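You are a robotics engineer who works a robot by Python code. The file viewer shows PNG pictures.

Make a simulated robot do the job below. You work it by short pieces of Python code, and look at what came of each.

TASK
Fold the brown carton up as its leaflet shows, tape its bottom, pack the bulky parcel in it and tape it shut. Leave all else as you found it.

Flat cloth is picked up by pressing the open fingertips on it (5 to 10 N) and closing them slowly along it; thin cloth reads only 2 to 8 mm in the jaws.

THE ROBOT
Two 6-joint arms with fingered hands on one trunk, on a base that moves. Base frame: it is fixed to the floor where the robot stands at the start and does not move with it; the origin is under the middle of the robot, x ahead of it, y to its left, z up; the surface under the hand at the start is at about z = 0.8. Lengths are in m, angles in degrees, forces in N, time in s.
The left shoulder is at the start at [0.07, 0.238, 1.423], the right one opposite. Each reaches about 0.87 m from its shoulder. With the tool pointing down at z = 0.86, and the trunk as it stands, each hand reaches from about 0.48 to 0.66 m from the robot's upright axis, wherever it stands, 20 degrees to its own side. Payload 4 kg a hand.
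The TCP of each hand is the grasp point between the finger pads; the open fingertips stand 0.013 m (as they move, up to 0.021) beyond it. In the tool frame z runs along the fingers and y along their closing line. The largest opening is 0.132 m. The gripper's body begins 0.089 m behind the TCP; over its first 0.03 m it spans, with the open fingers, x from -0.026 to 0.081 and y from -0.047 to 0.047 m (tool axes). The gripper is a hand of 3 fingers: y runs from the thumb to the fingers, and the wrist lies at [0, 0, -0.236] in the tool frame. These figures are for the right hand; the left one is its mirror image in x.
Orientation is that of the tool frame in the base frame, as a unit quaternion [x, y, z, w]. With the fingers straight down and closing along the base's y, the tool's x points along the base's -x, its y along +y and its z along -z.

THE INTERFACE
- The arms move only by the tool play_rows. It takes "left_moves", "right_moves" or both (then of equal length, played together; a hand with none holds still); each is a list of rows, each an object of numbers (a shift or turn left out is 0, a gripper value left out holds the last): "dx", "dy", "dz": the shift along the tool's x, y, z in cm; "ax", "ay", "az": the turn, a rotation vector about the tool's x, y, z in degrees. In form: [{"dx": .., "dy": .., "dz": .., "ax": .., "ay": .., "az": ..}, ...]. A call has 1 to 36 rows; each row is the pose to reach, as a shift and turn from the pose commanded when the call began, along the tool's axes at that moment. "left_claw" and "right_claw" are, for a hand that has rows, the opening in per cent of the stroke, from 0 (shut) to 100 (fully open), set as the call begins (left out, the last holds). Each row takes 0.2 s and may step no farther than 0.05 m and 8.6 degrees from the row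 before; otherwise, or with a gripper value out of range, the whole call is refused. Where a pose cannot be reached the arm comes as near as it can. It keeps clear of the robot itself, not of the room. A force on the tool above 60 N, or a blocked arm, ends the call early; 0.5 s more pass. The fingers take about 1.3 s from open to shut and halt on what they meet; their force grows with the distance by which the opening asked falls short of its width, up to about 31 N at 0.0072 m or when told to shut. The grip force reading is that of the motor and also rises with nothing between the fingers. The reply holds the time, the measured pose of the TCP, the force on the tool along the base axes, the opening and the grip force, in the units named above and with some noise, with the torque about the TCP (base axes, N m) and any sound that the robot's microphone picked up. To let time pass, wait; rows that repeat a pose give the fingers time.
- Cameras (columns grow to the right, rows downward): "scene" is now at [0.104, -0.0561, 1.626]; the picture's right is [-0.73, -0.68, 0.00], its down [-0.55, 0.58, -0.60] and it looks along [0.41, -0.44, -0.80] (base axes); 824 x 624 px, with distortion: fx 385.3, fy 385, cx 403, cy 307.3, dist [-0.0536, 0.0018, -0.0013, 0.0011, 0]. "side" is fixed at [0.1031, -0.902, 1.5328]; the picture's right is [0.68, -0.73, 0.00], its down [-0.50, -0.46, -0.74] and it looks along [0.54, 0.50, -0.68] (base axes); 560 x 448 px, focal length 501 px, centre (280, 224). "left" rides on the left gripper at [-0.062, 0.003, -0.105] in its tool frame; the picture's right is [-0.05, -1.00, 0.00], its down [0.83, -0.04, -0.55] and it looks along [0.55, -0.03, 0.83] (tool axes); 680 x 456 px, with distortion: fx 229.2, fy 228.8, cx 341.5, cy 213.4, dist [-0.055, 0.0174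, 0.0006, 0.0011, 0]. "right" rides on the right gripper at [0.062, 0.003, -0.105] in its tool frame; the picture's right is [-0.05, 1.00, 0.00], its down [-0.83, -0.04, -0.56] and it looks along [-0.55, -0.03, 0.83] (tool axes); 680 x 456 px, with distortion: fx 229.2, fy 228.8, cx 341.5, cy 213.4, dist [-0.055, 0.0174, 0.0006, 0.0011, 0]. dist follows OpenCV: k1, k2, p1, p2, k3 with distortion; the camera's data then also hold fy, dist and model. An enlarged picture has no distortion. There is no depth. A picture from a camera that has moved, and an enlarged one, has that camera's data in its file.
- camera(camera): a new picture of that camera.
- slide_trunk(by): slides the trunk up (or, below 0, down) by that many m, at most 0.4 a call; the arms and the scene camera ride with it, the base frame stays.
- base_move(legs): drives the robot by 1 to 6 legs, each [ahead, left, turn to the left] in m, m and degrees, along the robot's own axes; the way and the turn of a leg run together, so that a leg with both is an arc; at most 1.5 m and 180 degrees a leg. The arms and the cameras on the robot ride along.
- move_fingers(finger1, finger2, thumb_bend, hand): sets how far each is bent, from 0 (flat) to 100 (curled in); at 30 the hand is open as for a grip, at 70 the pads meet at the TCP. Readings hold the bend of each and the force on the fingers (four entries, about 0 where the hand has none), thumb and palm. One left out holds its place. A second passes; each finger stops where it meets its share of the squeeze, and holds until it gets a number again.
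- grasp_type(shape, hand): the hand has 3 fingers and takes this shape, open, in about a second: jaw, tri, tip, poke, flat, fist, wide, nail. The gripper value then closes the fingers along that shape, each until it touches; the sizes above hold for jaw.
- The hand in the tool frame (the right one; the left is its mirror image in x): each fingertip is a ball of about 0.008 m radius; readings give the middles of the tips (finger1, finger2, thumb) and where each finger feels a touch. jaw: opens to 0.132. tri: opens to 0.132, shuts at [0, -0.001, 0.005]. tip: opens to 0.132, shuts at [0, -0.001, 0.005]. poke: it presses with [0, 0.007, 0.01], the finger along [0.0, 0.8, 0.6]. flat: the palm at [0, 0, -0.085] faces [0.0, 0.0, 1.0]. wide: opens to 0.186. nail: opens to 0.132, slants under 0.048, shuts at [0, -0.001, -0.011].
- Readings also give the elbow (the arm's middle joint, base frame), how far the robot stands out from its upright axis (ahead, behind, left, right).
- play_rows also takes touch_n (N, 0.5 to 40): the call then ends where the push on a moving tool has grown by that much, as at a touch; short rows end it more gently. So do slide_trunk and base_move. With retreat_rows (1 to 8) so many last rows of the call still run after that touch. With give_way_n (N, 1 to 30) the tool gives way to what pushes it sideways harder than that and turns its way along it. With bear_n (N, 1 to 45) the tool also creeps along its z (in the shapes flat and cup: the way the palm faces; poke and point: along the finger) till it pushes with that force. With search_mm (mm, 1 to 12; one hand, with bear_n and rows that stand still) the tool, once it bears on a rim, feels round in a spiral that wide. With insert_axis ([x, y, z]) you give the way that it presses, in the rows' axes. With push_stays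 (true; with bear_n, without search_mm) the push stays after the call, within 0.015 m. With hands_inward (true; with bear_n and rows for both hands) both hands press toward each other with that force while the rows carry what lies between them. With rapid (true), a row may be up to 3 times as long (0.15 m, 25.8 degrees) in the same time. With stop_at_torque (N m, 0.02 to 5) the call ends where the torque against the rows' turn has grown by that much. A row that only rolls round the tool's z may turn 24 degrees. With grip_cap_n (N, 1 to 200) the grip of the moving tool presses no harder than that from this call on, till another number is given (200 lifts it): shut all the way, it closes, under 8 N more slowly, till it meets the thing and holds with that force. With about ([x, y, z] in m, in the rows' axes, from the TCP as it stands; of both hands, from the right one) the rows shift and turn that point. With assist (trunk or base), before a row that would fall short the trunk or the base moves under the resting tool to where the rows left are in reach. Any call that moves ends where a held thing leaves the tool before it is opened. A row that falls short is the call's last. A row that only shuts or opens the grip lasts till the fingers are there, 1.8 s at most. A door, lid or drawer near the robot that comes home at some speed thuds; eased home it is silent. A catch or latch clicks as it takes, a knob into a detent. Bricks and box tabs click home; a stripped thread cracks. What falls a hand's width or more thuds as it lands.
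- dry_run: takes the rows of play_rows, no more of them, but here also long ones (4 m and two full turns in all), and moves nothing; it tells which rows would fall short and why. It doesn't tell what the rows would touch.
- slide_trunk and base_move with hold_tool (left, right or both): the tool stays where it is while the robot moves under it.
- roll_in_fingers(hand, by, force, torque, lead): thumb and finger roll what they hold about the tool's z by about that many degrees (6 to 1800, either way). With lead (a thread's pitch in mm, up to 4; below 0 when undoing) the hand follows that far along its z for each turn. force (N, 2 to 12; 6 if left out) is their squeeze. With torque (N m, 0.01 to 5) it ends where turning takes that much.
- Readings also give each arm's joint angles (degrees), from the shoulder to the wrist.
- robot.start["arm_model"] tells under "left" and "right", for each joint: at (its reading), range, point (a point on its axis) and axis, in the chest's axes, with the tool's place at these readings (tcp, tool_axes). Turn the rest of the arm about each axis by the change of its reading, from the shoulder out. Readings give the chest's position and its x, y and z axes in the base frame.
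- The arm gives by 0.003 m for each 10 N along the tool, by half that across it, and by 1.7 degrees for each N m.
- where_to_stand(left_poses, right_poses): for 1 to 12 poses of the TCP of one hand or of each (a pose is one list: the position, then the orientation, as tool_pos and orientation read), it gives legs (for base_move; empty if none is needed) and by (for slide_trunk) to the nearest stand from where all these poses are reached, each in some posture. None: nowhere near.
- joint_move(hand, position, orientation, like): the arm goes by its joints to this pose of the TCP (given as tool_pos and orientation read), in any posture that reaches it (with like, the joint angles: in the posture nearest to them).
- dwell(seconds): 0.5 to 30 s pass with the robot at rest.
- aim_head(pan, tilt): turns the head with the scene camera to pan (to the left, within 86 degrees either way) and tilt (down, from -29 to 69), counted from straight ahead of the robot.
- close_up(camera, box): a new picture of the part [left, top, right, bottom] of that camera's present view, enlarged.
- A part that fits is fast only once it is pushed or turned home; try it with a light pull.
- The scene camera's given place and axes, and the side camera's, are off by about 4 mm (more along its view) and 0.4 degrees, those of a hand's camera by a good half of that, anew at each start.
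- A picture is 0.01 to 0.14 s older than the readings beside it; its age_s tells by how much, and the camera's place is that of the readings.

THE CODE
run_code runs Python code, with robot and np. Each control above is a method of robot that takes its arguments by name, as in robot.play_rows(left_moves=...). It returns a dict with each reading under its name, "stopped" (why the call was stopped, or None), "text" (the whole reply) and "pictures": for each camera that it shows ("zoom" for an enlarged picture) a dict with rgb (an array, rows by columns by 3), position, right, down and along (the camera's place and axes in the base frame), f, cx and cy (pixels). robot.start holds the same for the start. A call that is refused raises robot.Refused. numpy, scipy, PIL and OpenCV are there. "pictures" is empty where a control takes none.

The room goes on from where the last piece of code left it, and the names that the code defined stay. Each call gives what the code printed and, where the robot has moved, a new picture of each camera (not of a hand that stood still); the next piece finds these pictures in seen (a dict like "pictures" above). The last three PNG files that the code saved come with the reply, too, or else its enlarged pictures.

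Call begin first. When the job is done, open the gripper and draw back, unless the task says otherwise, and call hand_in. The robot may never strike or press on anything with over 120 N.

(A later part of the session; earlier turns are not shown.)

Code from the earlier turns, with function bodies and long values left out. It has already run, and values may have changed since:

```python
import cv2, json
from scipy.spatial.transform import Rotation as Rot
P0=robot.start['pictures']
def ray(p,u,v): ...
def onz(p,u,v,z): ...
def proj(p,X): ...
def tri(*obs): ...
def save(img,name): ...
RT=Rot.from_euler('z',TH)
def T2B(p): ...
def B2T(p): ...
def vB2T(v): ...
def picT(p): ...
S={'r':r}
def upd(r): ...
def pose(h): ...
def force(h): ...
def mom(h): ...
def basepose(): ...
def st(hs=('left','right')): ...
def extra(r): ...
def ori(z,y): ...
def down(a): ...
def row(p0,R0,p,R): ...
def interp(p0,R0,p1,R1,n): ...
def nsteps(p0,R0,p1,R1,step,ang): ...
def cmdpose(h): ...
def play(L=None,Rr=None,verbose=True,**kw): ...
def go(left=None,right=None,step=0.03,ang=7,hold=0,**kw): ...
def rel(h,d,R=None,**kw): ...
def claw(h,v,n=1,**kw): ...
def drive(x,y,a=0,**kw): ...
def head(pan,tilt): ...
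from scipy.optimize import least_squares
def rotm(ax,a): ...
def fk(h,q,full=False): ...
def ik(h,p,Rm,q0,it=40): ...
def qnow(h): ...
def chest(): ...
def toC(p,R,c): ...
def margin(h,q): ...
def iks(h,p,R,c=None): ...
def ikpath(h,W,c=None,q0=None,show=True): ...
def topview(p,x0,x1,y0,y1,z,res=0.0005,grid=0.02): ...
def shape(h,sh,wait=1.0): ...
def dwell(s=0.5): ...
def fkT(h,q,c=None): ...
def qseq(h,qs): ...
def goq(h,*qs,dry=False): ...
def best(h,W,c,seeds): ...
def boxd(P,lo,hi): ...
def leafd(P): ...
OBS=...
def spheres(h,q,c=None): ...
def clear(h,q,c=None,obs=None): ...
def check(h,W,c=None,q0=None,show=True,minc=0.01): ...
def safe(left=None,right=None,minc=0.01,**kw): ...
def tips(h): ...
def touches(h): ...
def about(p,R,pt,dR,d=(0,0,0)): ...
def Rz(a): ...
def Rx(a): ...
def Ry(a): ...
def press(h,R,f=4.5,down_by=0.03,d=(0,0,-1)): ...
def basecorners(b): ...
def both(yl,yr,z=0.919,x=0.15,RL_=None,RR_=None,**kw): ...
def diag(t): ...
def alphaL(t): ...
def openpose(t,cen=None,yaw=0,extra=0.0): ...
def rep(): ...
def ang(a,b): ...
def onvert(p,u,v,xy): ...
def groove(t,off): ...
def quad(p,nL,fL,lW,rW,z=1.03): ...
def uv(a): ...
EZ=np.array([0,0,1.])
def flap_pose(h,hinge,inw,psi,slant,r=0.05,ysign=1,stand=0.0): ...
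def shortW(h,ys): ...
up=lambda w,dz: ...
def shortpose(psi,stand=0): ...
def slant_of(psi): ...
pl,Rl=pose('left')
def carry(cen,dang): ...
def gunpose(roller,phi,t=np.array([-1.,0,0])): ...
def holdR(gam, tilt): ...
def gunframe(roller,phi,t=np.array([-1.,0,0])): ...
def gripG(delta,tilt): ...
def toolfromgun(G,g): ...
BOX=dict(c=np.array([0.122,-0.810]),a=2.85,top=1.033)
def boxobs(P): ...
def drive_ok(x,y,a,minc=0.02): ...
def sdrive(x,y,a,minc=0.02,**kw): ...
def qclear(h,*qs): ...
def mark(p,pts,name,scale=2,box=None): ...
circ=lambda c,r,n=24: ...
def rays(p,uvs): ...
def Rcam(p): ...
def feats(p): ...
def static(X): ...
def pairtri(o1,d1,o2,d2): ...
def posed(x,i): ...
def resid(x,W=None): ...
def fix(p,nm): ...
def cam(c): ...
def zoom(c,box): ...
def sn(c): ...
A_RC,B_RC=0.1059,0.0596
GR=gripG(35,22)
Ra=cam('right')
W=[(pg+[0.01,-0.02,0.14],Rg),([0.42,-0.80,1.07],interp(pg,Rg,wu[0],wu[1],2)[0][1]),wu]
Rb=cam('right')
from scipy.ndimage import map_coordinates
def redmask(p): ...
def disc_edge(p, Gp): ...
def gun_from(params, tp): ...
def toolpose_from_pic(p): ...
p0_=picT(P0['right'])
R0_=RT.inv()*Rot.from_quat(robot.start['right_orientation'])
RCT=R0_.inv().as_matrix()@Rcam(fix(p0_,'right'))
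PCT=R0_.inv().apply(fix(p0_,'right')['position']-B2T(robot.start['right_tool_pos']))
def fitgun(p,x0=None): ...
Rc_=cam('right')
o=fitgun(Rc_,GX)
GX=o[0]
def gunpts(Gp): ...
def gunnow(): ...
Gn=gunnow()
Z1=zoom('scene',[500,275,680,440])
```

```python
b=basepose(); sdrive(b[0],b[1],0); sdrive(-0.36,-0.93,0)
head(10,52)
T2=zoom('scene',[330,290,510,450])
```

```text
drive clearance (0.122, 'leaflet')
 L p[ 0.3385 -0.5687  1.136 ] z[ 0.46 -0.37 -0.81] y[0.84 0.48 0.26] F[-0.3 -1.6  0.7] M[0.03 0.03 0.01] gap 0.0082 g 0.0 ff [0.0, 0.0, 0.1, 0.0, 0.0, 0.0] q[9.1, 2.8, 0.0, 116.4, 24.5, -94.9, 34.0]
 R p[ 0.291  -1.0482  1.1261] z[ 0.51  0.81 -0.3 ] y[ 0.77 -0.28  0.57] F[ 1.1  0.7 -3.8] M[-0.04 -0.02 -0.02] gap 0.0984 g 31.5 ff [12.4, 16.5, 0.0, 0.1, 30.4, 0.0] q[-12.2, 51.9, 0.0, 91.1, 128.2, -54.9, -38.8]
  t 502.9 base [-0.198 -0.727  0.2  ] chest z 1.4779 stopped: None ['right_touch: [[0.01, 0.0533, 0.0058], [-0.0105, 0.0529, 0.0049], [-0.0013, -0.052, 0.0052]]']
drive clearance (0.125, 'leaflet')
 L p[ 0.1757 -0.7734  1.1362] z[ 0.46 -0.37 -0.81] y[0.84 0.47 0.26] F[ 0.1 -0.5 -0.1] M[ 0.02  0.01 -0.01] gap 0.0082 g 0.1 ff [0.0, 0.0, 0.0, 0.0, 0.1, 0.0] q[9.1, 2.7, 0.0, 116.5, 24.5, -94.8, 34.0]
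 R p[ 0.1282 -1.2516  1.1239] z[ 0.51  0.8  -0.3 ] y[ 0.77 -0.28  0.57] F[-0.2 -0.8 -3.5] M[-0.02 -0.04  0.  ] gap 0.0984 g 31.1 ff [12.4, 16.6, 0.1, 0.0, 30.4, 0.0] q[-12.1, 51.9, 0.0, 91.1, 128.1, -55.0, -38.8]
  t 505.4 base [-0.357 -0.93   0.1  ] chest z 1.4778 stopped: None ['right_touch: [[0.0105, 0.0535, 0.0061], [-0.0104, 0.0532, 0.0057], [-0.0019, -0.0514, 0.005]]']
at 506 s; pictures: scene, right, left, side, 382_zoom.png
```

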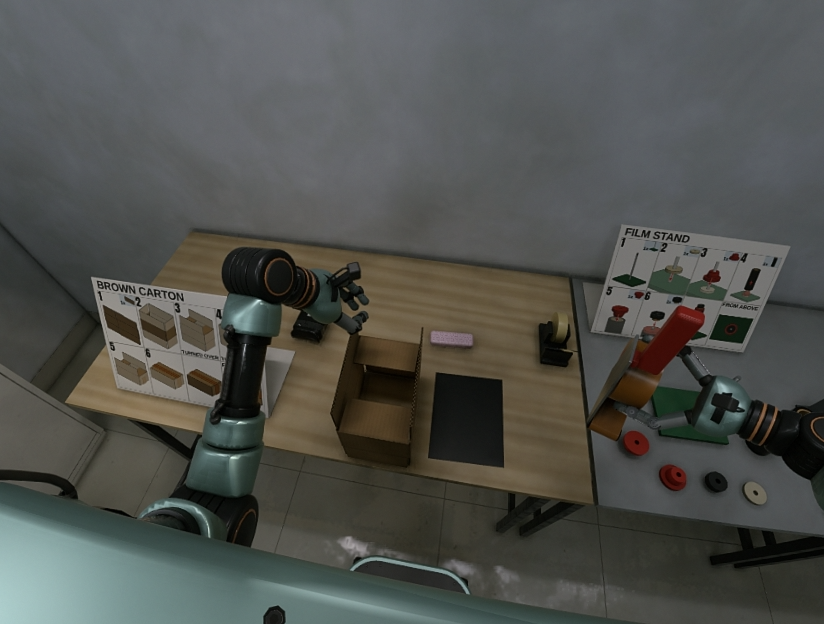

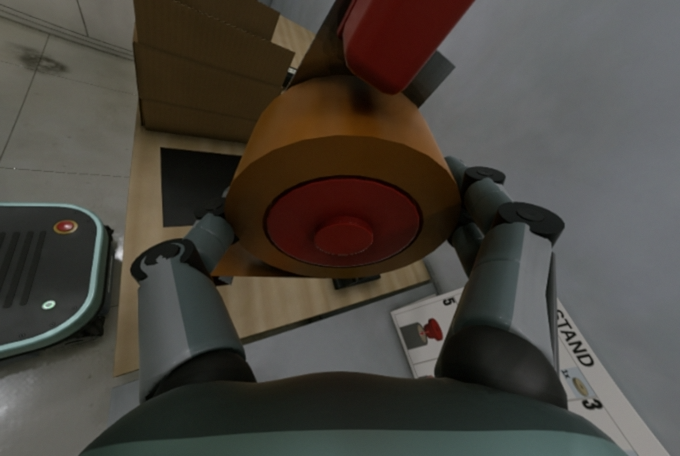

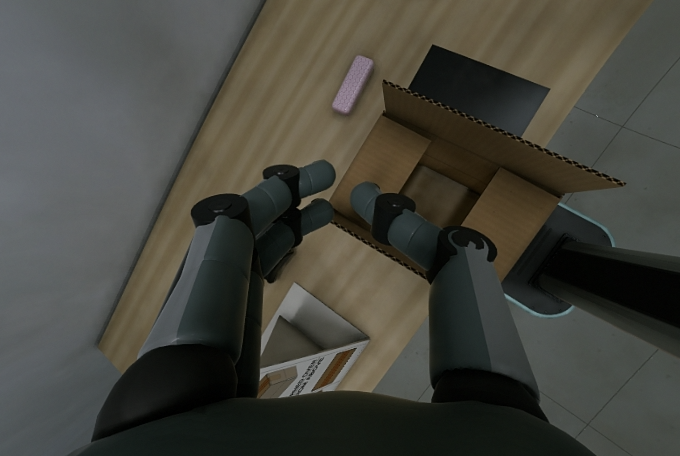

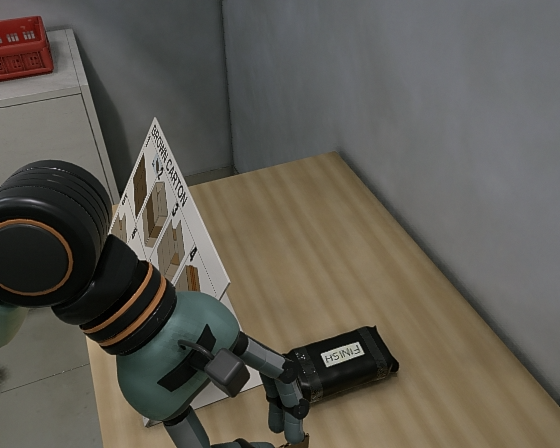

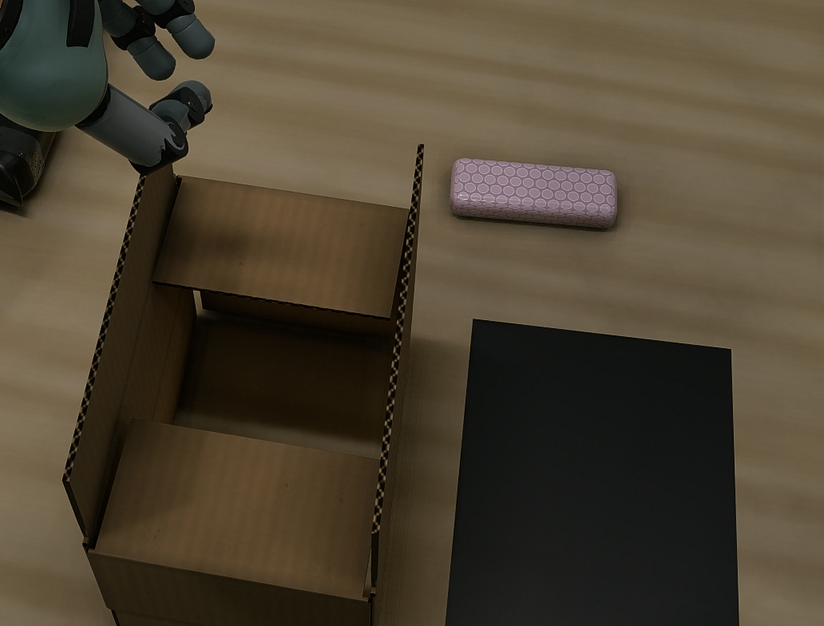

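```python
Ls=sn('left')
print('far short free right',tri((T2,389,317),(Ls,430,138)))
print('far short hinge right',tri((T2,409,209),(Ls,384,116)))
print('right long far',tri((T2,421,145),(Ls,384,81)),'near',tri((T2,374,533),(Ls,625,184)))
print('near short hinge right',tri((T2,364,594),(Ls,559,199)))
print('near short free right',onz(Ls,498,168,0.961),onz(Ls,498,168,0.97),'left',onz(T2,131,421,0.961),onz(T2,131,421,0.97))
print('far short free left',onz(T2,153,283,0.961),onz(T2,153,283,0.97))
print('left long near',onz(T2,66,481,1.031), 'hinges left',onz(T2,181,177,0.961),onz(T2,92,549,0.961))
```

```text
far short free right (array([ 0.1665, -0.879 ,  0.9563]), [0.0026, 0.0026])
far short hinge right (array([ 0.2318, -0.8779,  0.9616]), [0.0005, 0.0005])
right long far (array([ 0.2299, -0.8833,  1.0314]), [0.0009, 0.0009]) near (array([ 0.0158, -0.8926,  1.0326]), [0.001, 0.001])
near short hinge right (array([ 0.0123, -0.8881,  0.9583]), [0.0004, 0.0004])
near short free right [ 0.084  -0.8854  0.961 ] [ 0.0861 -0.8822  0.97  ] left [ 0.0792 -0.7545  0.961 ] [ 0.0754 -0.7566  0.97  ]
far short free left [ 0.1606 -0.7454  0.961 ] [ 0.1558 -0.7476  0.97  ]
left long near [ 0.0159 -0.749   1.031 ] hinges left [ 0.2319 -0.7439  0.961 ] [ 0.0105 -0.753   0.961 ]
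at 506 s; pictures: none, as the robot has not moved
```

```python
BOX.update(c=np.array([0.122,-0.8165]),a=2.4)
OBS.pop('box',None)
BC=np.r_[BOX['c'],0]; dL=uv(BOX['a']); nL=uv(BOX['a']+90)
pp=BC+nL*0.0715+EZ*0.988
Rpn=ori(dL*np.sin(np.radians(25))-EZ*np.cos(np.radians(25)),nL)
upd(robot.play_rows(left_moves=[{}]*3,left_claw=30))
safe(left=[(pp+Rpn.apply([0,0,-0.10]),Rpn)])
safe(left=[(pp,Rpn)],step=0.008,touch_n=2)
upd(robot.play_rows(left_moves=[{}]*6,left_claw=0,grip_cap_n=20)); st('left')
safe(left=about(pp,Rpn,BC,Rz(-2.4),[0.04,0,0]),step=0.004,hold=3)
upd(robot.play_rows(left_moves=[{}]*4,left_claw=30))
pl,Rl=pose('left')
safe(left=[(pl+Rl.apply([0,0,-0.10]),Rl)])
st('right')
T2=zoom('scene',[320,285,500,465])
```

```text
l [ 0.077 -0.747  1.079] q [-11. -23. 129. -20. -91.  78.] err 0.004 mg 0 jump 4 clear (0.223, 'leaflet')
Traceback (most recent call last):
  File "code88", line 8, in <module>
    safe(left=[(pp+Rpn.apply([0,0,-0.10]),Rpn)])
    ~~~~^^^^^^^^^^^^^^^^^^^^^^^^^^^^^^^^^^^^^^^^
  File "code22", line 38, in safe
    if not ok: raise RuntimeError('path check failed')
               ^^^^^^^^^^^^^^^^^^^^^^^^^^^^^^^^^^^^^^^
RuntimeError: path check failed
at 508 s; pictures: scene, left, side
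```

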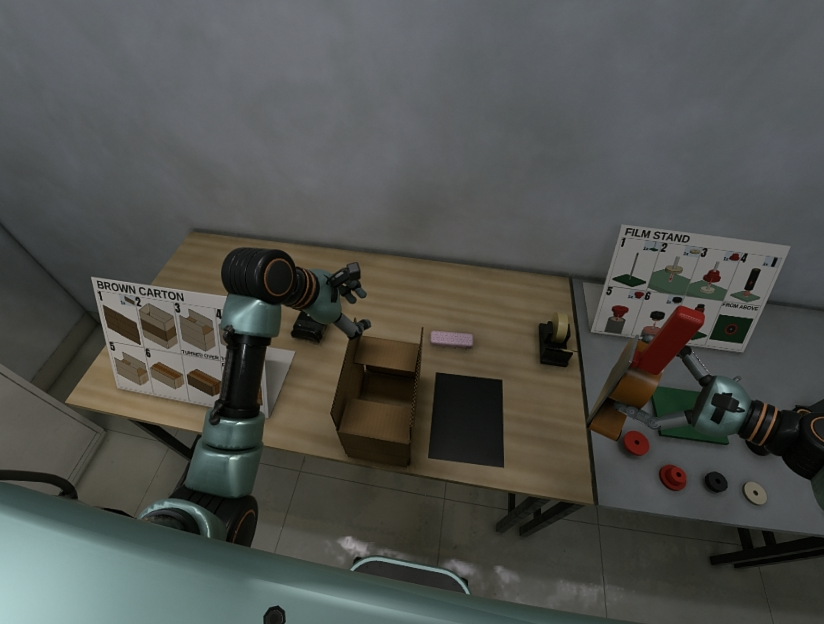

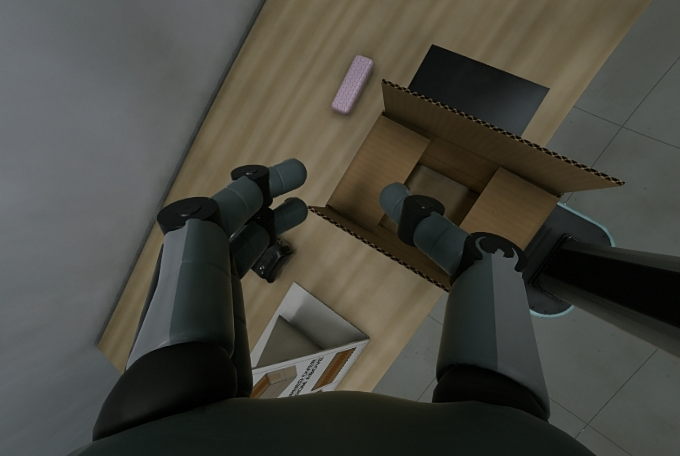

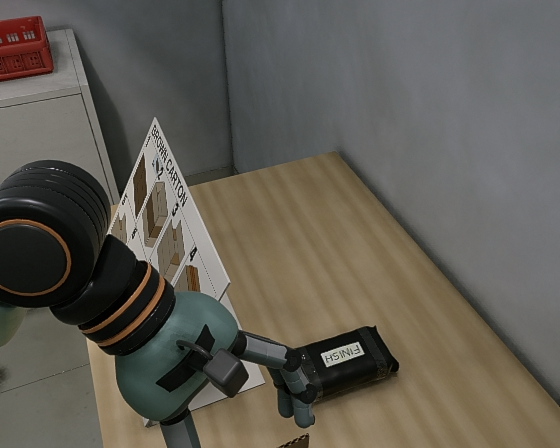

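```python
sdrive(-0.46,-1.01,0)
safe(left=[(pp+Rpn.apply([0,0,-0.10]),Rpn)])
safe(left=[(pp,Rpn)],step=0.008,touch_n=2)
upd(robot.play_rows(left_moves=[{}]*6,left_claw=0,grip_cap_n=20)); st('left')
safe(left=about(pp,Rpn,BC,Rz(-2.4),[0.04,0,0]),step=0.004,hold=3)
upd(robot.play_rows(left_moves=[{}]*4,left_claw=30))
pl,Rl=pose('left')
safe(left=[(pl+Rl.apply([0,0,-0.10]),Rl)])
st('right')
T2=zoom('scene',[300,265,480,445])
```

```text
drive clearance (0.22, 'leaflet')
 L p[ 0.0734 -0.8526  1.1356] z[ 0.46 -0.37 -0.81] y[0.84 0.47 0.26] F[ 0.5  0.  -0.1] M[0.01 0.04 0.  ] gap 0.0374 g 0.2 ff [0.0, 0.0, 0.0, 0.1, 0.0, 0.0] q[9.0, 2.9, 0.0, 116.6, 24.7, -94.8, 34.1]
 R p[ 0.0239 -1.3341  1.1255] z[ 0.52  0.8  -0.3 ] y[ 0.77 -0.28  0.57] F[ 0.5  0.1 -3.9] M[-0.01 -0.04  0.02] gap 0.0984 g 31.1 ff [12.4, 16.5, 0.0, 0.0, 30.4, 0.0] q[-12.2, 52.0, 0.0, 91.1, 128.2, -55.0, -38.9]
  t 510.4 base [-0.459 -1.008 -0.1  ] chest z 1.4773 stopped: None ['right_touch: [[0.0101, 0.0521, 0.0057], [-0.0109, 0.0525, 0.0057], [-0.0015, -0.0519, 0.0049]]']
    l [ 0.077 -0.747  1.079] q [  9.   6. 110.   4. -94.  94.] err 0.000 mg 21 jump 4 clear (0.255, 'leaflet')
 L p[ 0.0776 -0.7478  1.0782] z[ 0.42  0.01 -0.91] y[-0.04  1.   -0.01] F[-0.  -0.4  0. ] M[ 0.02 -0.02 -0.01] gap 0.0374 g 0.0 ff [0.1, 0.1, 0.1, 0.1, 0.0, 0.1] q[8.1, 6.0, 0.0, 110.9, 5.1, -93.9, 94.6]
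  t 512.8 base [-0.459 -1.008 -0.1  ] chest z 1.4785 stopped: None ['right_touch: [[0.0105, 0.0524, 0.0063], [-0.0112, 0.0538, 0.0053], [-0.001, -0.0523, 0.005]]', "left joints allow a turn about the tool's z of: [260.0, -70.0]"]
    l [ 0.119 -0.745  0.988] q [ 11.   4.  90.   3. -76.  93.] err 0.000 mg 24 jump 4 clear (0.202, 'leaflet')
 L p[ 0.1198 -0.7438  0.9883] z[ 0.42  0.02 -0.91] y[-0.04  1.    0.01] F[ 0.   0.  -1.3] M[-0.02  0.   -0.02] gap 0.0374 g 0.0 ff [0.0, 0.0, 0.1, 0.0, 0.0, 0.1] q[11.4, 4.3, 0.0, 89.8, 3.1, -76.3, 92.4]
  t 517.1 base [-0.459 -1.008 -0.1  ] chest z 1.4785 stopped: None ['right_touch: [[0.0099, 0.0531, 0.0064], [-0.0112, 0.0534, 0.0049], [-0.0009, -0.0521, 0.0046]]', "left joints allow a turn about the tool's z of: [260.0, -80.0]"]
 L p[ 0.1196 -0.7438  0.9881] z[ 0.42  0.02 -0.91] y[-0.04  1.    0.01] F[0.1 0.2 0.6] M[ 0.02  0.02 -0.01] gap 0.0 g 19.6 ff [8.9, 9.5, 0.1, 0.0, 18.4, 0.0] q[11.4, 4.2, 0.0, 89.8, 3.0, -76.3, 92.4]
  t 519.9 base [-0.459 -1.008 -0.1  ] chest z 1.4785 stopped: None ['left_mean force: [0.02, 0.08, 0.14]', 'left_touch: [[-0.0131, 0.0013, 0.005], [0.0109, 0.0009, 0.0042], [0.0003, -0.0036, 0.0048]]', 'right_mean force: [-0.01, 0.06, -4.22]', 'right_touch: [[0.0095, 0.0534, 0.0057], [-0.011, 0.0536, 0.0038], [-0.0011, -0.0513, 0.0053]]', "left joints allow a turn about the tool's z of: [260.0, -80.0]"]
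    l [ 0.162 -0.745  0.988] q [ 19.   4.  79.   4. -73.  89.] err 0.000 mg 27 jump 4 clear (0.183, 'leaflet')
 L p[ 0.1615 -0.7451  0.9877] z[ 0.43  0.   -0.9 ] y[-0.  1. -0.] F[-1.  -0.5  0.3] M[0.04 0.01 0.  ] gap 0.0 g 20.6 ff [8.9, 9.9, 0.1, 0.0, 18.7, 0.0] q[18.8, 4.2, 0.0, 79.5, 4.3, -72.9, 89.5]
  t 522.8 base [-0.459 -1.008 -0.1  ] chest z 1.4785 stopped: None ['left_mean force: [0.16, 0.27, -0.11]', 'left_touch: [[-0.0109, 0.0014, 0.0052], [0.012, 0.0009, 0.0049], [-0.0003, -0.0032, 0.0048]]', 'right_mean force: [0.0, -0.22, -4.05]', 'right_touch: [[0.0101, 0.0532, 0.0054], [-0.0101, 0.0535, 0.0048], [-0.0015, -0.0519, 0.0048]]', "left joints allow a turn about the tool's z of: [260.0, -80.0]"]
    l [ 0.119 -0.745  1.078] q [ 15.   6. 102.   5. -91.  91.] err 0.000 mg 24 jump 5 clear (0.191, 'leaflet')
 L p[ 0.119  -0.7447  1.0769] z[ 0.43  0.   -0.9 ] y[-0.  1. -0.] F[0.  0.1 0.4] M[0.05 0.01 0.01] gap 0.0389 g 0.0 ff [0.0, 0.0, 0.0, 0.1, 0.0, 0.0] q[14.6, 6.1, 0.0, 102.1, 6.0, -91.1, 91.6]
  t 526.2 base [-0.459 -1.008 -0.1  ] chest z 1.4785 stopped: None ['right_touch: [[0.0099, 0.0525, 0.0059], [-0.0114, 0.0532, 0.0049], [-0.001, -0.0518, 0.005]]', "left joints allow a turn about the tool's z of: [260.0, -80.0]"]
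 R p[ 0.0257 -1.3317  1.1242] z[ 0.51  0.8  -0.3 ] y[ 0.77 -0.28  0.57] F[-0.7  0.4 -4.1] M[-0.02 -0.01  0.03] gap 0.0983 g 31.1 ff [11.8, 16.9, 0.1, 0.0, 30.2, 0.0] q[-12.3, 52.1, 0.0, 91.0, 128.5, -55.0, -39.1]
  t 526.2 base [-0.459 -1.008 -0.1  ] chest z 1.4785 stopped: None ['right_touch: [[0.0099, 0.0525, 0.0059], [-0.0114, 0.0532, 0.0049], [-0.001, -0.0518, 0.005]]', "left joints allow a turn about the tool's z of: [260.0, -80.0]"]
at 526 s; pictures: scene, right, left, side, 393_zoom.png
```

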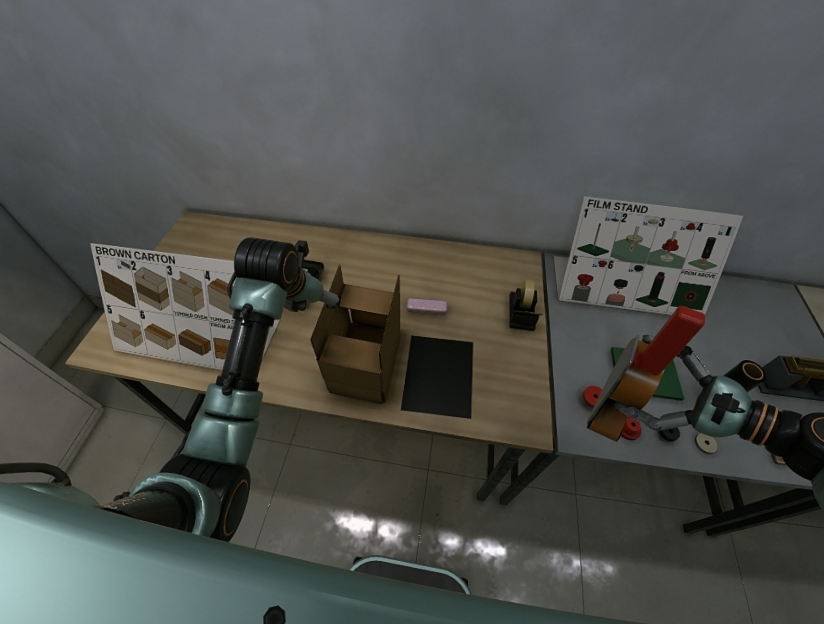

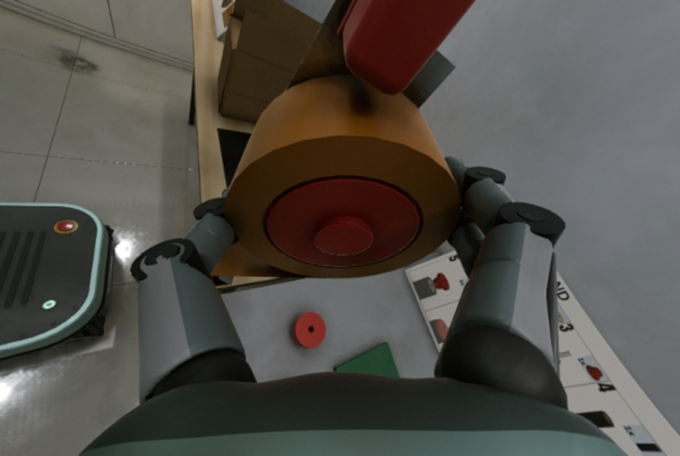

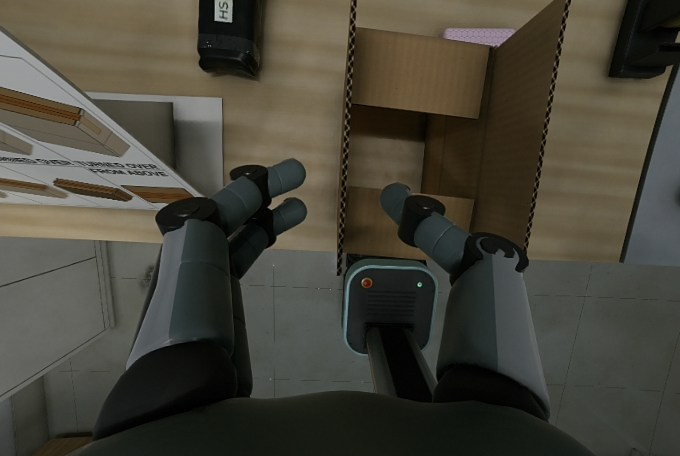

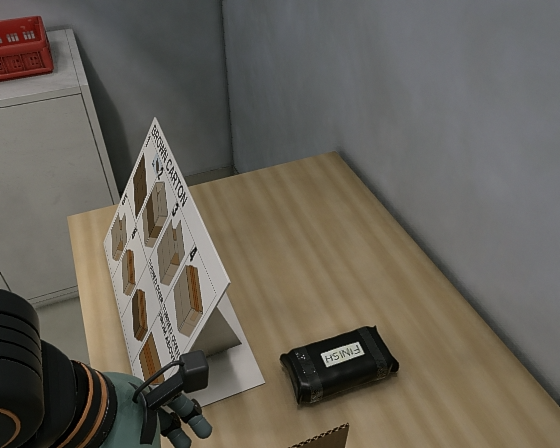

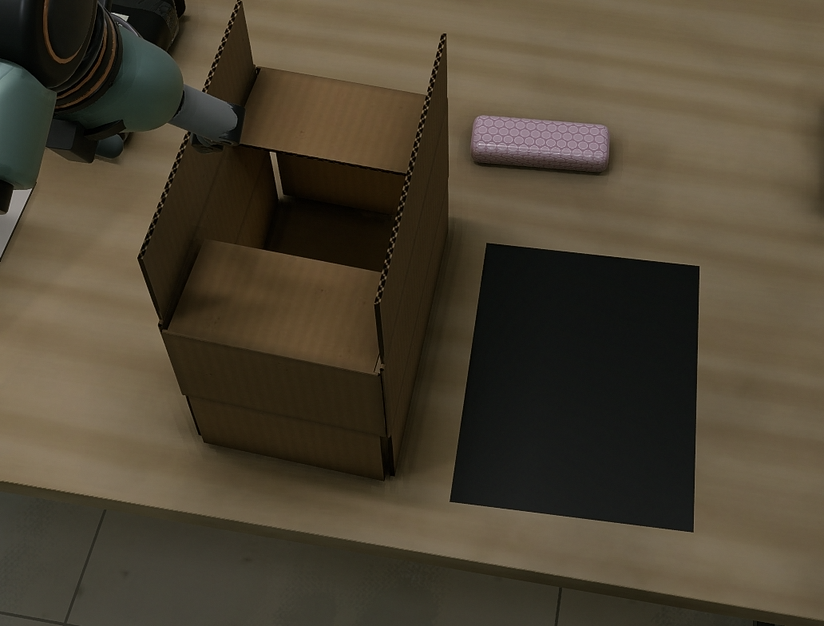

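```python
l0,l1=onz(T2,240,1,1.032),onz(T2,141,259,1.032); r0,r1=onz(T2,444,35,1.032),onz(T2,378,304,1.032)
print(l0,l1,ang(l1,l0),r0,r1,ang(r1,r0)); BC=(l0+l1+r0+r1)/4; BC[2]=0; print(BC)
BOX.update(c=BC[:2].copy(),a=(ang(l1,l0)+ang(r1,r0))/2); dL=uv(BOX['a']); nL=uv(BOX['a']+90)
Rf=ori(dL*np.sin(np.radians(20))-EZ*np.cos(np.radians(20)),nL)
safe(left=[(BC+EZ*1.075,Rf)])
shape('left','wide',0.5)
def tipmid(h): f=np.array(S['r'][h+'_fingertips']); return (f[:2].mean(0)+f[2])/2
def foldpos(z,tz): return BC+EZ*z-Rf.apply([0,0,tz])
safe(left=[(foldpos(1.018,-0.012),Rf)],step=0.008,touch_n=2)
for cl in (88,80,72):
    upd(robot.play_rows(left_moves=[{}]*2,left_claw=cl,grip_cap_n=20)); print(cl,S['r']['left_finger_gap'],S['r']['left_fingertips'],S['r']['left_finger forces'],force('left').round(1))
```

```text
[ 0.2706 -0.7463  1.032 ] [ 0.0576 -0.7455  1.032 ] -0.2052935148844014 [ 0.263  -0.8893  1.032 ] [ 0.051  -0.8888  1.032 ] -0.14580112245729232
[ 0.1606 -0.8175  0.    ]
    l [ 0.161 -0.817  1.075] q [ 26.  -7.  87.  -7. -92.  90.] err 0.000 mg 16 jump 4 clear (0.239, 'leaflet')
 L p[ 0.1613 -0.8184  1.0759] z[ 0.34  0.   -0.94] y[0. 1. 0.] F[0.5 0.2 0. ] M[-0.01 -0.04 -0.01] gap 0.0389 g 0.1 ff [0.1, 0.0, 0.1, 0.0, 0.0, 0.0] q[25.9, -6.7, 0.0, 87.1, -6.7, -93.2, 90.2]
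  t 527.3 base [-0.459 -1.008 -0.1  ] chest z 1.4803 stopped: None ['right_touch: [[0.01, 0.053, 0.0065], [-0.0107, 0.0532, 0.0044], [-0.0012, -0.0516, 0.0045]]', "left joints allow a turn about the tool's z of: [260.0, -80.0]"]
    l [ 0.165 -0.817  1.007] q [ 24.  -6.  77.  -6. -81.  91.] err 0.000 mg 17 jump 3 clear (0.25, 'leaflet')
 L p[ 0.1654 -0.8166  1.0074] z[ 0.34  0.   -0.94] y[0. 1. 0.] F[-0.3 -0.8  0. ] M[ 0.02 -0.01  0.01] gap 0.1858 g 0.0 ff [0.0, 0.1, 0.0, 0.1, 0.0, 0.0] q[23.6, -5.9, 0.0, 77.5, -6.0, -81.0, 91.1]
  t 531.9 base [-0.459 -1.008 -0.1  ] chest z 1.4785 stopped: None ['right_touch: [[0.0099, 0.0528, 0.0057], [-0.0112, 0.0534, 0.0045], [-0.0011, -0.0531, 0.0053]]', "left joints allow a turn about the tool's z of: [260.0, -80.0]"]
88 0.1643 [[-0.012, 0.0864, -0.0038], [0.0123, 0.0881, -0.0046], [-0.0001, -0.0883, -0.0056]] [0.1, 1.1, 0.0, 0.0, 1.8, 0.0] [-2.5 -0.3  1.7]
80 0.1647 [[-0.0122, 0.0872, -0.0035], [0.0113, 0.0887, -0.0041], [0.0002, -0.0881, -0.0045]] [0.1, 1.2, 0.0, 0.0, 1.6, 0.0] [-0.8 -0.   1.6]
72 0.1647 [[-0.0122, 0.0872, -0.0035], [0.0118, 0.0875, -0.0042], [0.0002, -0.0881, -0.0045]] [0.0, 1.2, 0.0, 0.0, 1.5, 0.0] [0.5 0.2 2.6]
at 535 s; pictures: scene, left, side
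```

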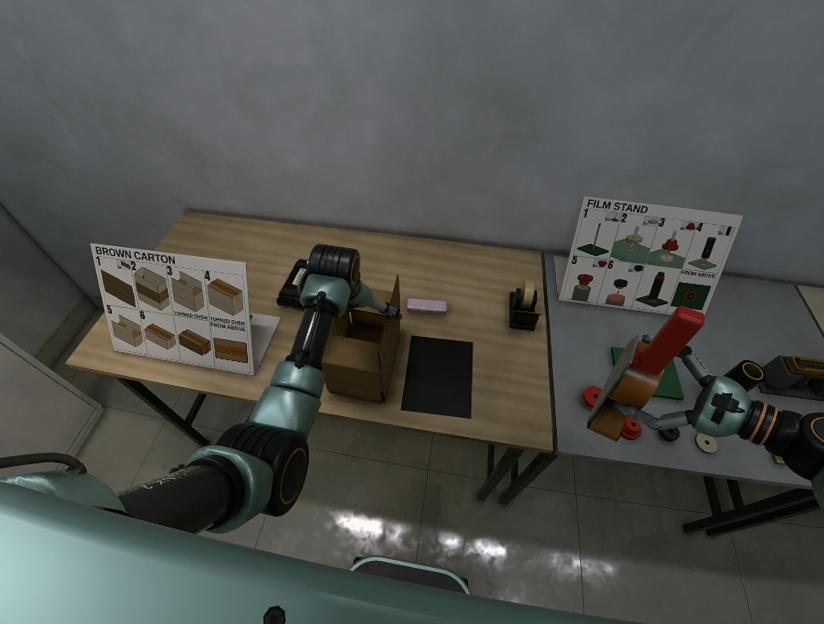

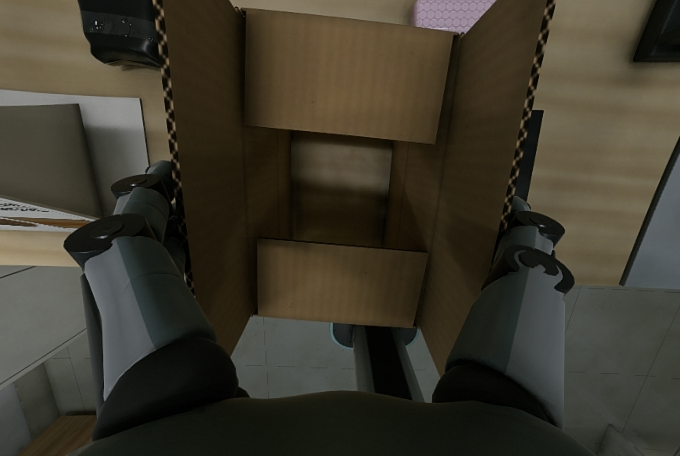

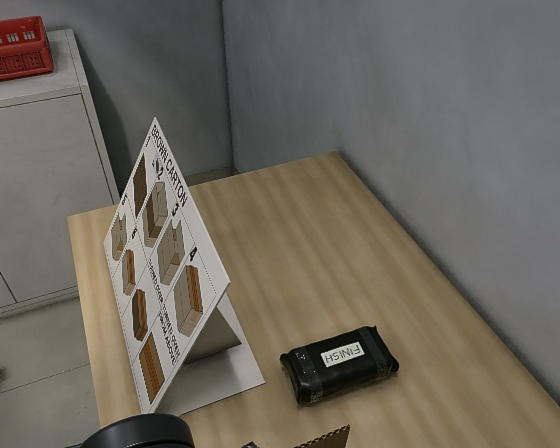

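```python
print(tips('left'),touches('left'))
upd(robot.play_rows(left_moves=[{}]*2,left_claw=100))
go(left=(foldpos(1.022,0.0),Rf),verbose=False)
def fing(h,a,b=None,c=None,w=0.5):
    upd(robot.move_fingers(finger1=a,finger2=a if b is None else b,thumb_bend=a if c is None else c,hand=h))
    if w: dwell(w)
    print(a,S['r'][h+'_bend'],S['r'][h+'_finger_gap'],S['r'][h+'_fingertips'],S['r'][h+'_finger forces'],force(h).round(1))
for a in (20,30,38): fing('left',a)
print(tips('left'),touches('left'))
```

```text
[[ 0.1748 -0.7293  1.016 ]
 [ 0.152  -0.7288  1.0085]
 [ 0.1619 -0.9045  1.012 ]] [None, [0.1421, -0.7462, 1.0338], [0.1529, -0.8863, 1.0321]]
20 [20.0, 20.0, 15.0] 0.1559 [[-0.0126, 0.0853, 0.0006], [0.0123, 0.0841, -0.0001], [0.0001, -0.0865, -0.0008]] [0.0, 0.1, 0.0, 0.1, 0.2, 0.1] [-0.4  0.1  0.6]
30 [30.0, 31.0, 29.0] 0.1335 [[-0.0121, 0.0739, 0.0052], [0.012, 0.0718, 0.0058], [0.0006, -0.0737, 0.0055]] [0.0, 2.9, 0.0, 0.0, 3.3, 0.0] [-1.9 -1.7  3.7]
38 [33.0, 26.0, 0.0] 0.1423 [[-0.0121, 0.0701, 0.0038], [0.0118, 0.0781, 0.0019], [0.0003, -0.0875, -0.0031]] [0.5, 0.0, 0.0, 0.0, 0.3, 0.0] [-0.1  0.5  0.1]
[[ 0.1741 -0.7464  1.0211]
 [ 0.151  -0.7383  1.0147]
 [ 0.1594 -0.9039  1.0237]] [[0.1734, -0.7526, 1.0209], None, [0.1574, -0.8934, 1.0326]]
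at 542 s; pictures: scene, left, side
```

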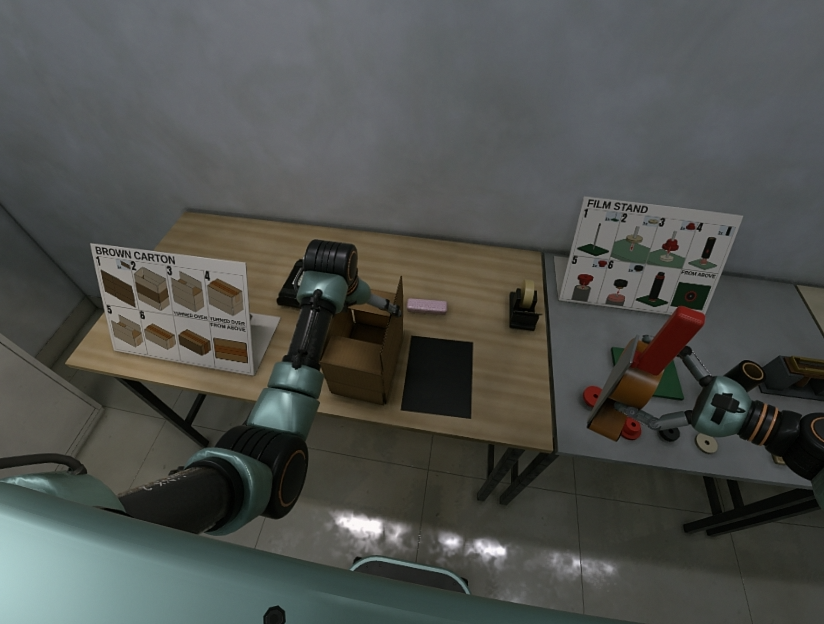

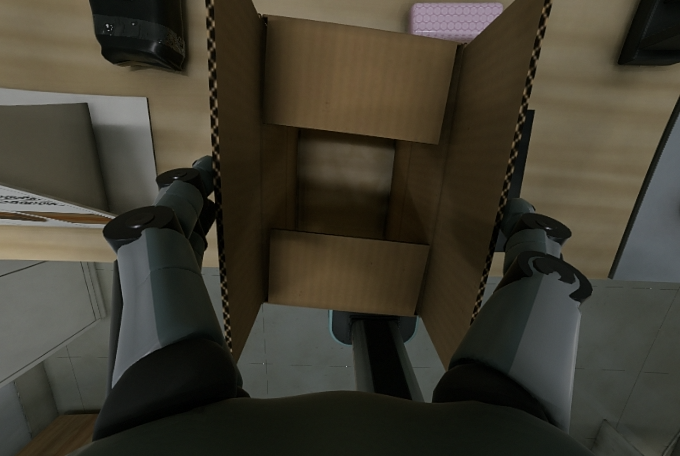

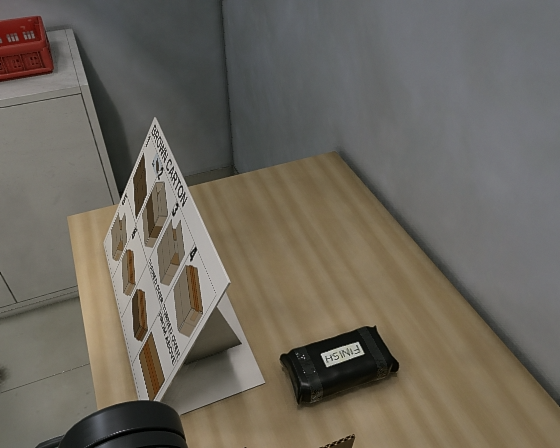

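```python
shape('left','wide',0.5)
BC=BC+[0,-0.007,0]
go(left=(foldpos(1.024,0.005),Rf),verbose=False)
shape('left','jaw',0.5); print(S['r']['left_finger_gap'],S['r']['left_finger forces'],force('left').round(1),touches('left'))
for cl in (88,76,64):
    upd(robot.play_rows(left_moves=[{}]*2,left_claw=cl,grip_cap_n=200)); print(cl,S['r']['left_finger_gap'],S['r']['left_fingertips'],S['r']['left_finger forces'],force('left').round(1),touches('left'))
```

```text
0.1315 [0.0, 3.0, 0.0, 0.0, 3.2, 0.0] [-2.8  0.7  3.9] [None, [0.1449, -0.7538, 1.0327], [0.16, -0.8831, 1.0296]]
88 0.1252 [[-0.0118, 0.0571, 0.0093], [0.0117, 0.0598, 0.0091], [-0.0001, -0.0558, 0.0097]] [3.2, 4.6, 0.0, 0.0, 7.6, 0.0] [-0.2 -0.2  1.7] [[0.1738, -0.7655, 1.0156], [0.1515, -0.7609, 1.0085], [0.1623, -0.8657, 1.0111]]
76 0.0771 [[-0.0128, 0.0454, 0.0058], [0.0119, 0.0472, 0.0054], [-0.0002, -0.048, 0.0039]] [1.3, 2.2, 0.0, 0.1, 3.4, 0.0] [-0.3  1.   0.9] [[0.174, -0.7787, 1.0175], [0.1522, -0.7748, 1.01], [0.1626, -0.8582, 1.0128]]
64 0.085 [[-0.0116, 0.0502, 0.0054], [0.0115, 0.053, 0.0052], [-0.0002, -0.0525, 0.0044]] [1.3, 0.8, 0.1, 0.1, 2.7, 0.0] [0.2 1.5 3.5] [[0.1741, -0.7713, 1.0202], [0.1528, -0.7701, 1.0116], [0.1623, -0.8618, 1.0151]]
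at 548 s; pictures: scene, left, side
```

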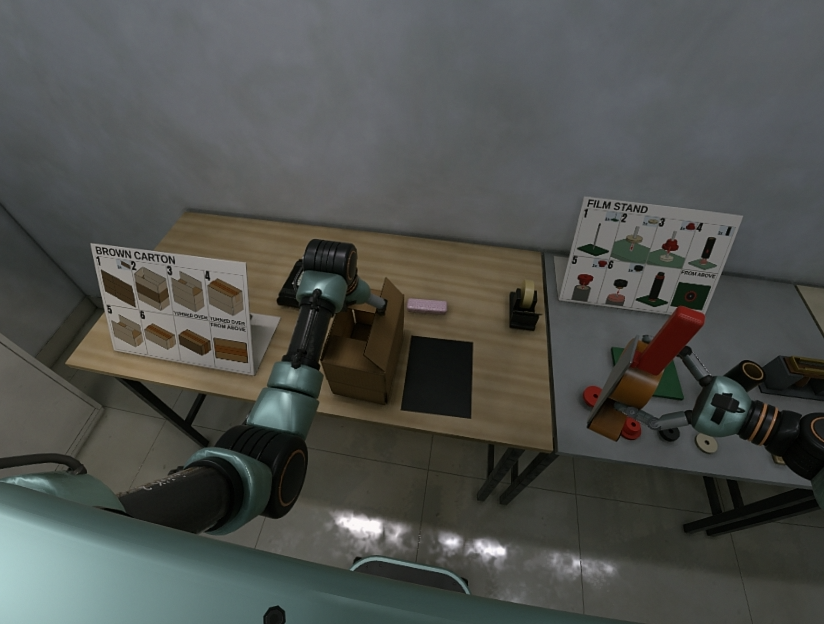

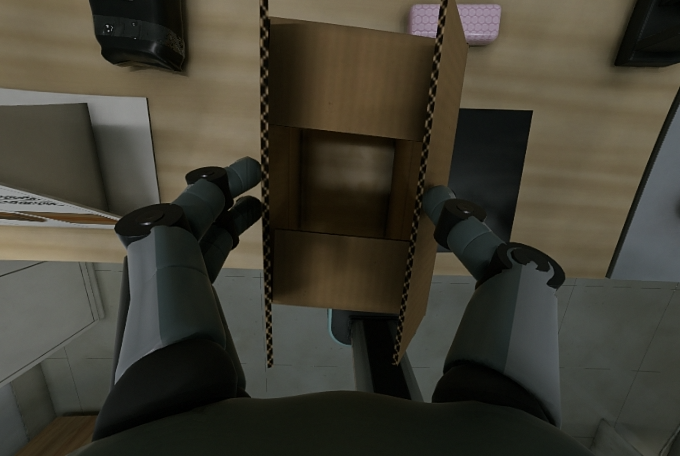

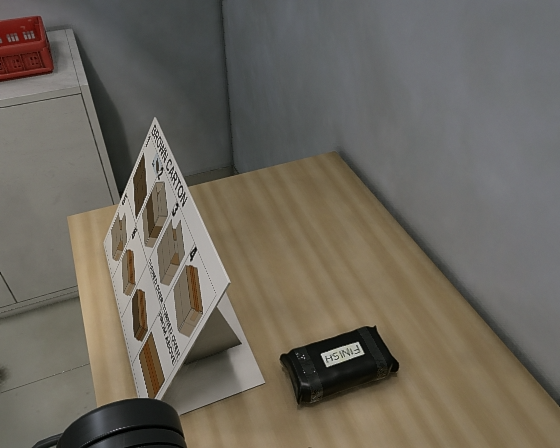

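```python
st('left'); print(BC)
Ls=sn('left')
print(onz(Ls,272,17,0.961),onz(Ls,274,302,0.961))
T2=zoom('scene',[300,265,480,445])
```

```text
L p[ 0.1612 -0.816   1.0229] z[ 0.35 -0.01 -0.94] y[ 0.01  1.   -0.01] F[0.2 1.5 3.5] M[-0.13 -0.04  0.01] gap 0.085 g 0.0 ff [1.3, 0.8, 0.1, 0.1, 2.7, 0.0] q[23.2, -5.6, 0.0, 81.0, -5.2, -83.9, 90.9]
  t 548.4 base [-0.459 -1.008 -0.1  ] chest z 1.4785 stopped: None ['left_mean force: [0.71, 0.56, 3.0]', 'left_touch: [[-0.0111, 0.0448, 0.0066], [0.0119, 0.0459, 0.0073], [0.0015, -0.0458, 0.0081]]', 'right_mean force: [0.03, -0.04, -3.94]', 'right_touch: [[0.0102, 0.0531, 0.0056], [-0.011, 0.0533, 0.005], [-0.0005, -0.0513, 0.0051]]', "left joints allow a turn about the tool's z of: [260.0, -80.0]"]
[ 0.1606 -0.8245  0.    ]
[ 0.2768 -0.7616  0.961 ] [ 0.0539 -0.7588  0.961 ]
at 548 s; pictures: 421_zoom.png
```

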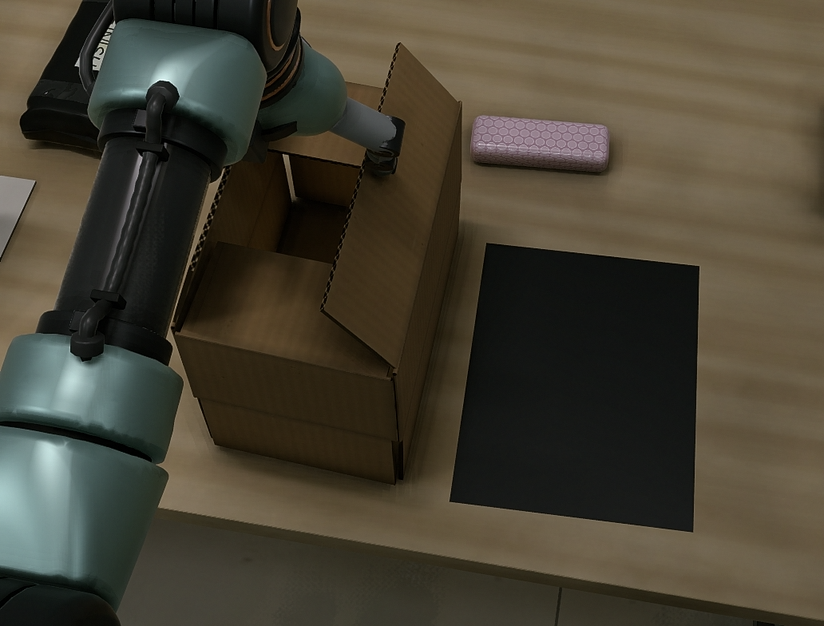

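```python
_play=play
def play(L=None,Rr=None,verbose=True,**kw):
    r=_play(L,Rr,verbose,**kw)
    if not verbose and r['stopped']: print('  STOP:',r['stopped'])
    return r
a_,b_,c_=onz(T2,175,331,0.961),onz(T2,393,377,0.961),onz(T2,461,103,0.963); print(a_,b_,c_)
BC=np.array([0.161,(a_[1]+b_[1])/2,0]); print(BC)
def lrep(s=''): print(s,'p',pose('left')[0].round(4),'gap',S['r']['left_finger_gap'],'ff',S['r']['left_finger forces'],'F',force('left').round(1),touches('left'))
for z,cl in ((1.014,52),(1.004,40),(0.994,30),(0.984,None),(0.977,None)):
    go(left=(foldpos(z,0.005),Rf),step=0.003,hold=1,verbose=False); lrep(z)
    if np.linalg.norm(force('left'))>20: break
    if cl: upd(robot.play_rows(left_moves=[{}]*2,left_claw=cl)); lrep(cl)
T2=zoom('scene',[300,265,480,445])
```

```text
[ 0.0518 -0.7555  0.961 ] [ 0.0433 -0.8963  0.961 ] [ 0.2633 -0.9009  0.963 ]
[ 0.161  -0.8259  0.    ]
1.014 p [ 0.1583 -0.8258  1.0195] gap 0.0616 ff [2.4, 2.4, 0.0, 0.0, 4.1, 0.0] F [-0.   0.3  3.9] [[0.1701, -0.793, 1.0155], [0.1483, -0.788, 1.0079], [0.1597, -0.8593, 1.0106]]
52 p [ 0.1597 -0.8262  1.0204] gap 0.0705 ff [2.0, 0.9, 0.0, 0.0, 3.0, 0.1] F [-0.3  1.6  5.6] [[0.1724, -0.7879, 1.0169], [0.1509, -0.7839, 1.0092], [0.1606, -0.8613, 1.0109]]
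1.004 p [ 0.1589 -0.8249  1.0126] gap 0.069 ff [3.6, 1.8, 0.0, 0.0, 4.6, 0.0] F [-1.7  2.2 10.1] [[0.1721, -0.7881, 1.0088], [0.1502, -0.7839, 1.0012], [0.1597, -0.8609, 1.0034]]
40 p [ 0.1592 -0.8265  1.0113] gap 0.0656 ff [3.5, 2.4, 0.1, 0.0, 4.5, 0.1] F [-0.7  0.4  7.8] [[0.1727, -0.7903, 1.0077], [0.151, -0.7865, 1.0006], [0.1602, -0.8608, 1.0016]]
0.994 p [ 0.1581 -0.8244  1.0043] gap 0.0634 ff [4.2, 3.3, 0.0, 0.0, 5.3, 0.0] F [-1.   3.  12.5] [[0.1719, -0.7884, 1.0006], [0.1493, -0.7839, 0.9931], [0.1576, -0.8627, 0.9905]]
30 p [ 0.158  -0.8245  1.0042] gap 0.0634 ff [4.2, 3.2, 0.0, 0.1, 4.9, 0.0] F [-1.3  1.9 12.6] [[0.1709, -0.7888, 1.0008], [0.149, -0.7838, 0.9933], [0.1574, -0.8619, 0.9903]]
0.984 p [ 0.1589 -0.8245  0.9954] gap 0.0636 ff [5.1, 3.8, 0.0, 0.0, 5.2, 0.0] F [-1.6  4.3 14.5] [[0.1721, -0.7889, 0.9922], [0.15, -0.7838, 0.9839], [0.1587, -0.8659, 0.9799]]
  !! off left 0.0081 0.9
0.977 p [ 0.1592 -0.8252  0.9898] gap 0.0645 ff [6.0, 4.5, 0.0, 0.0, 4.9, 0.0] F [-2.5  3.5 15.7] [[0.173, -0.7887, 0.9869], [0.1515, -0.7825, 0.9784], [0.159, -0.8663, 0.9752]]
at 557 s; pictures: scene, left, side, 430_zoom.png
```

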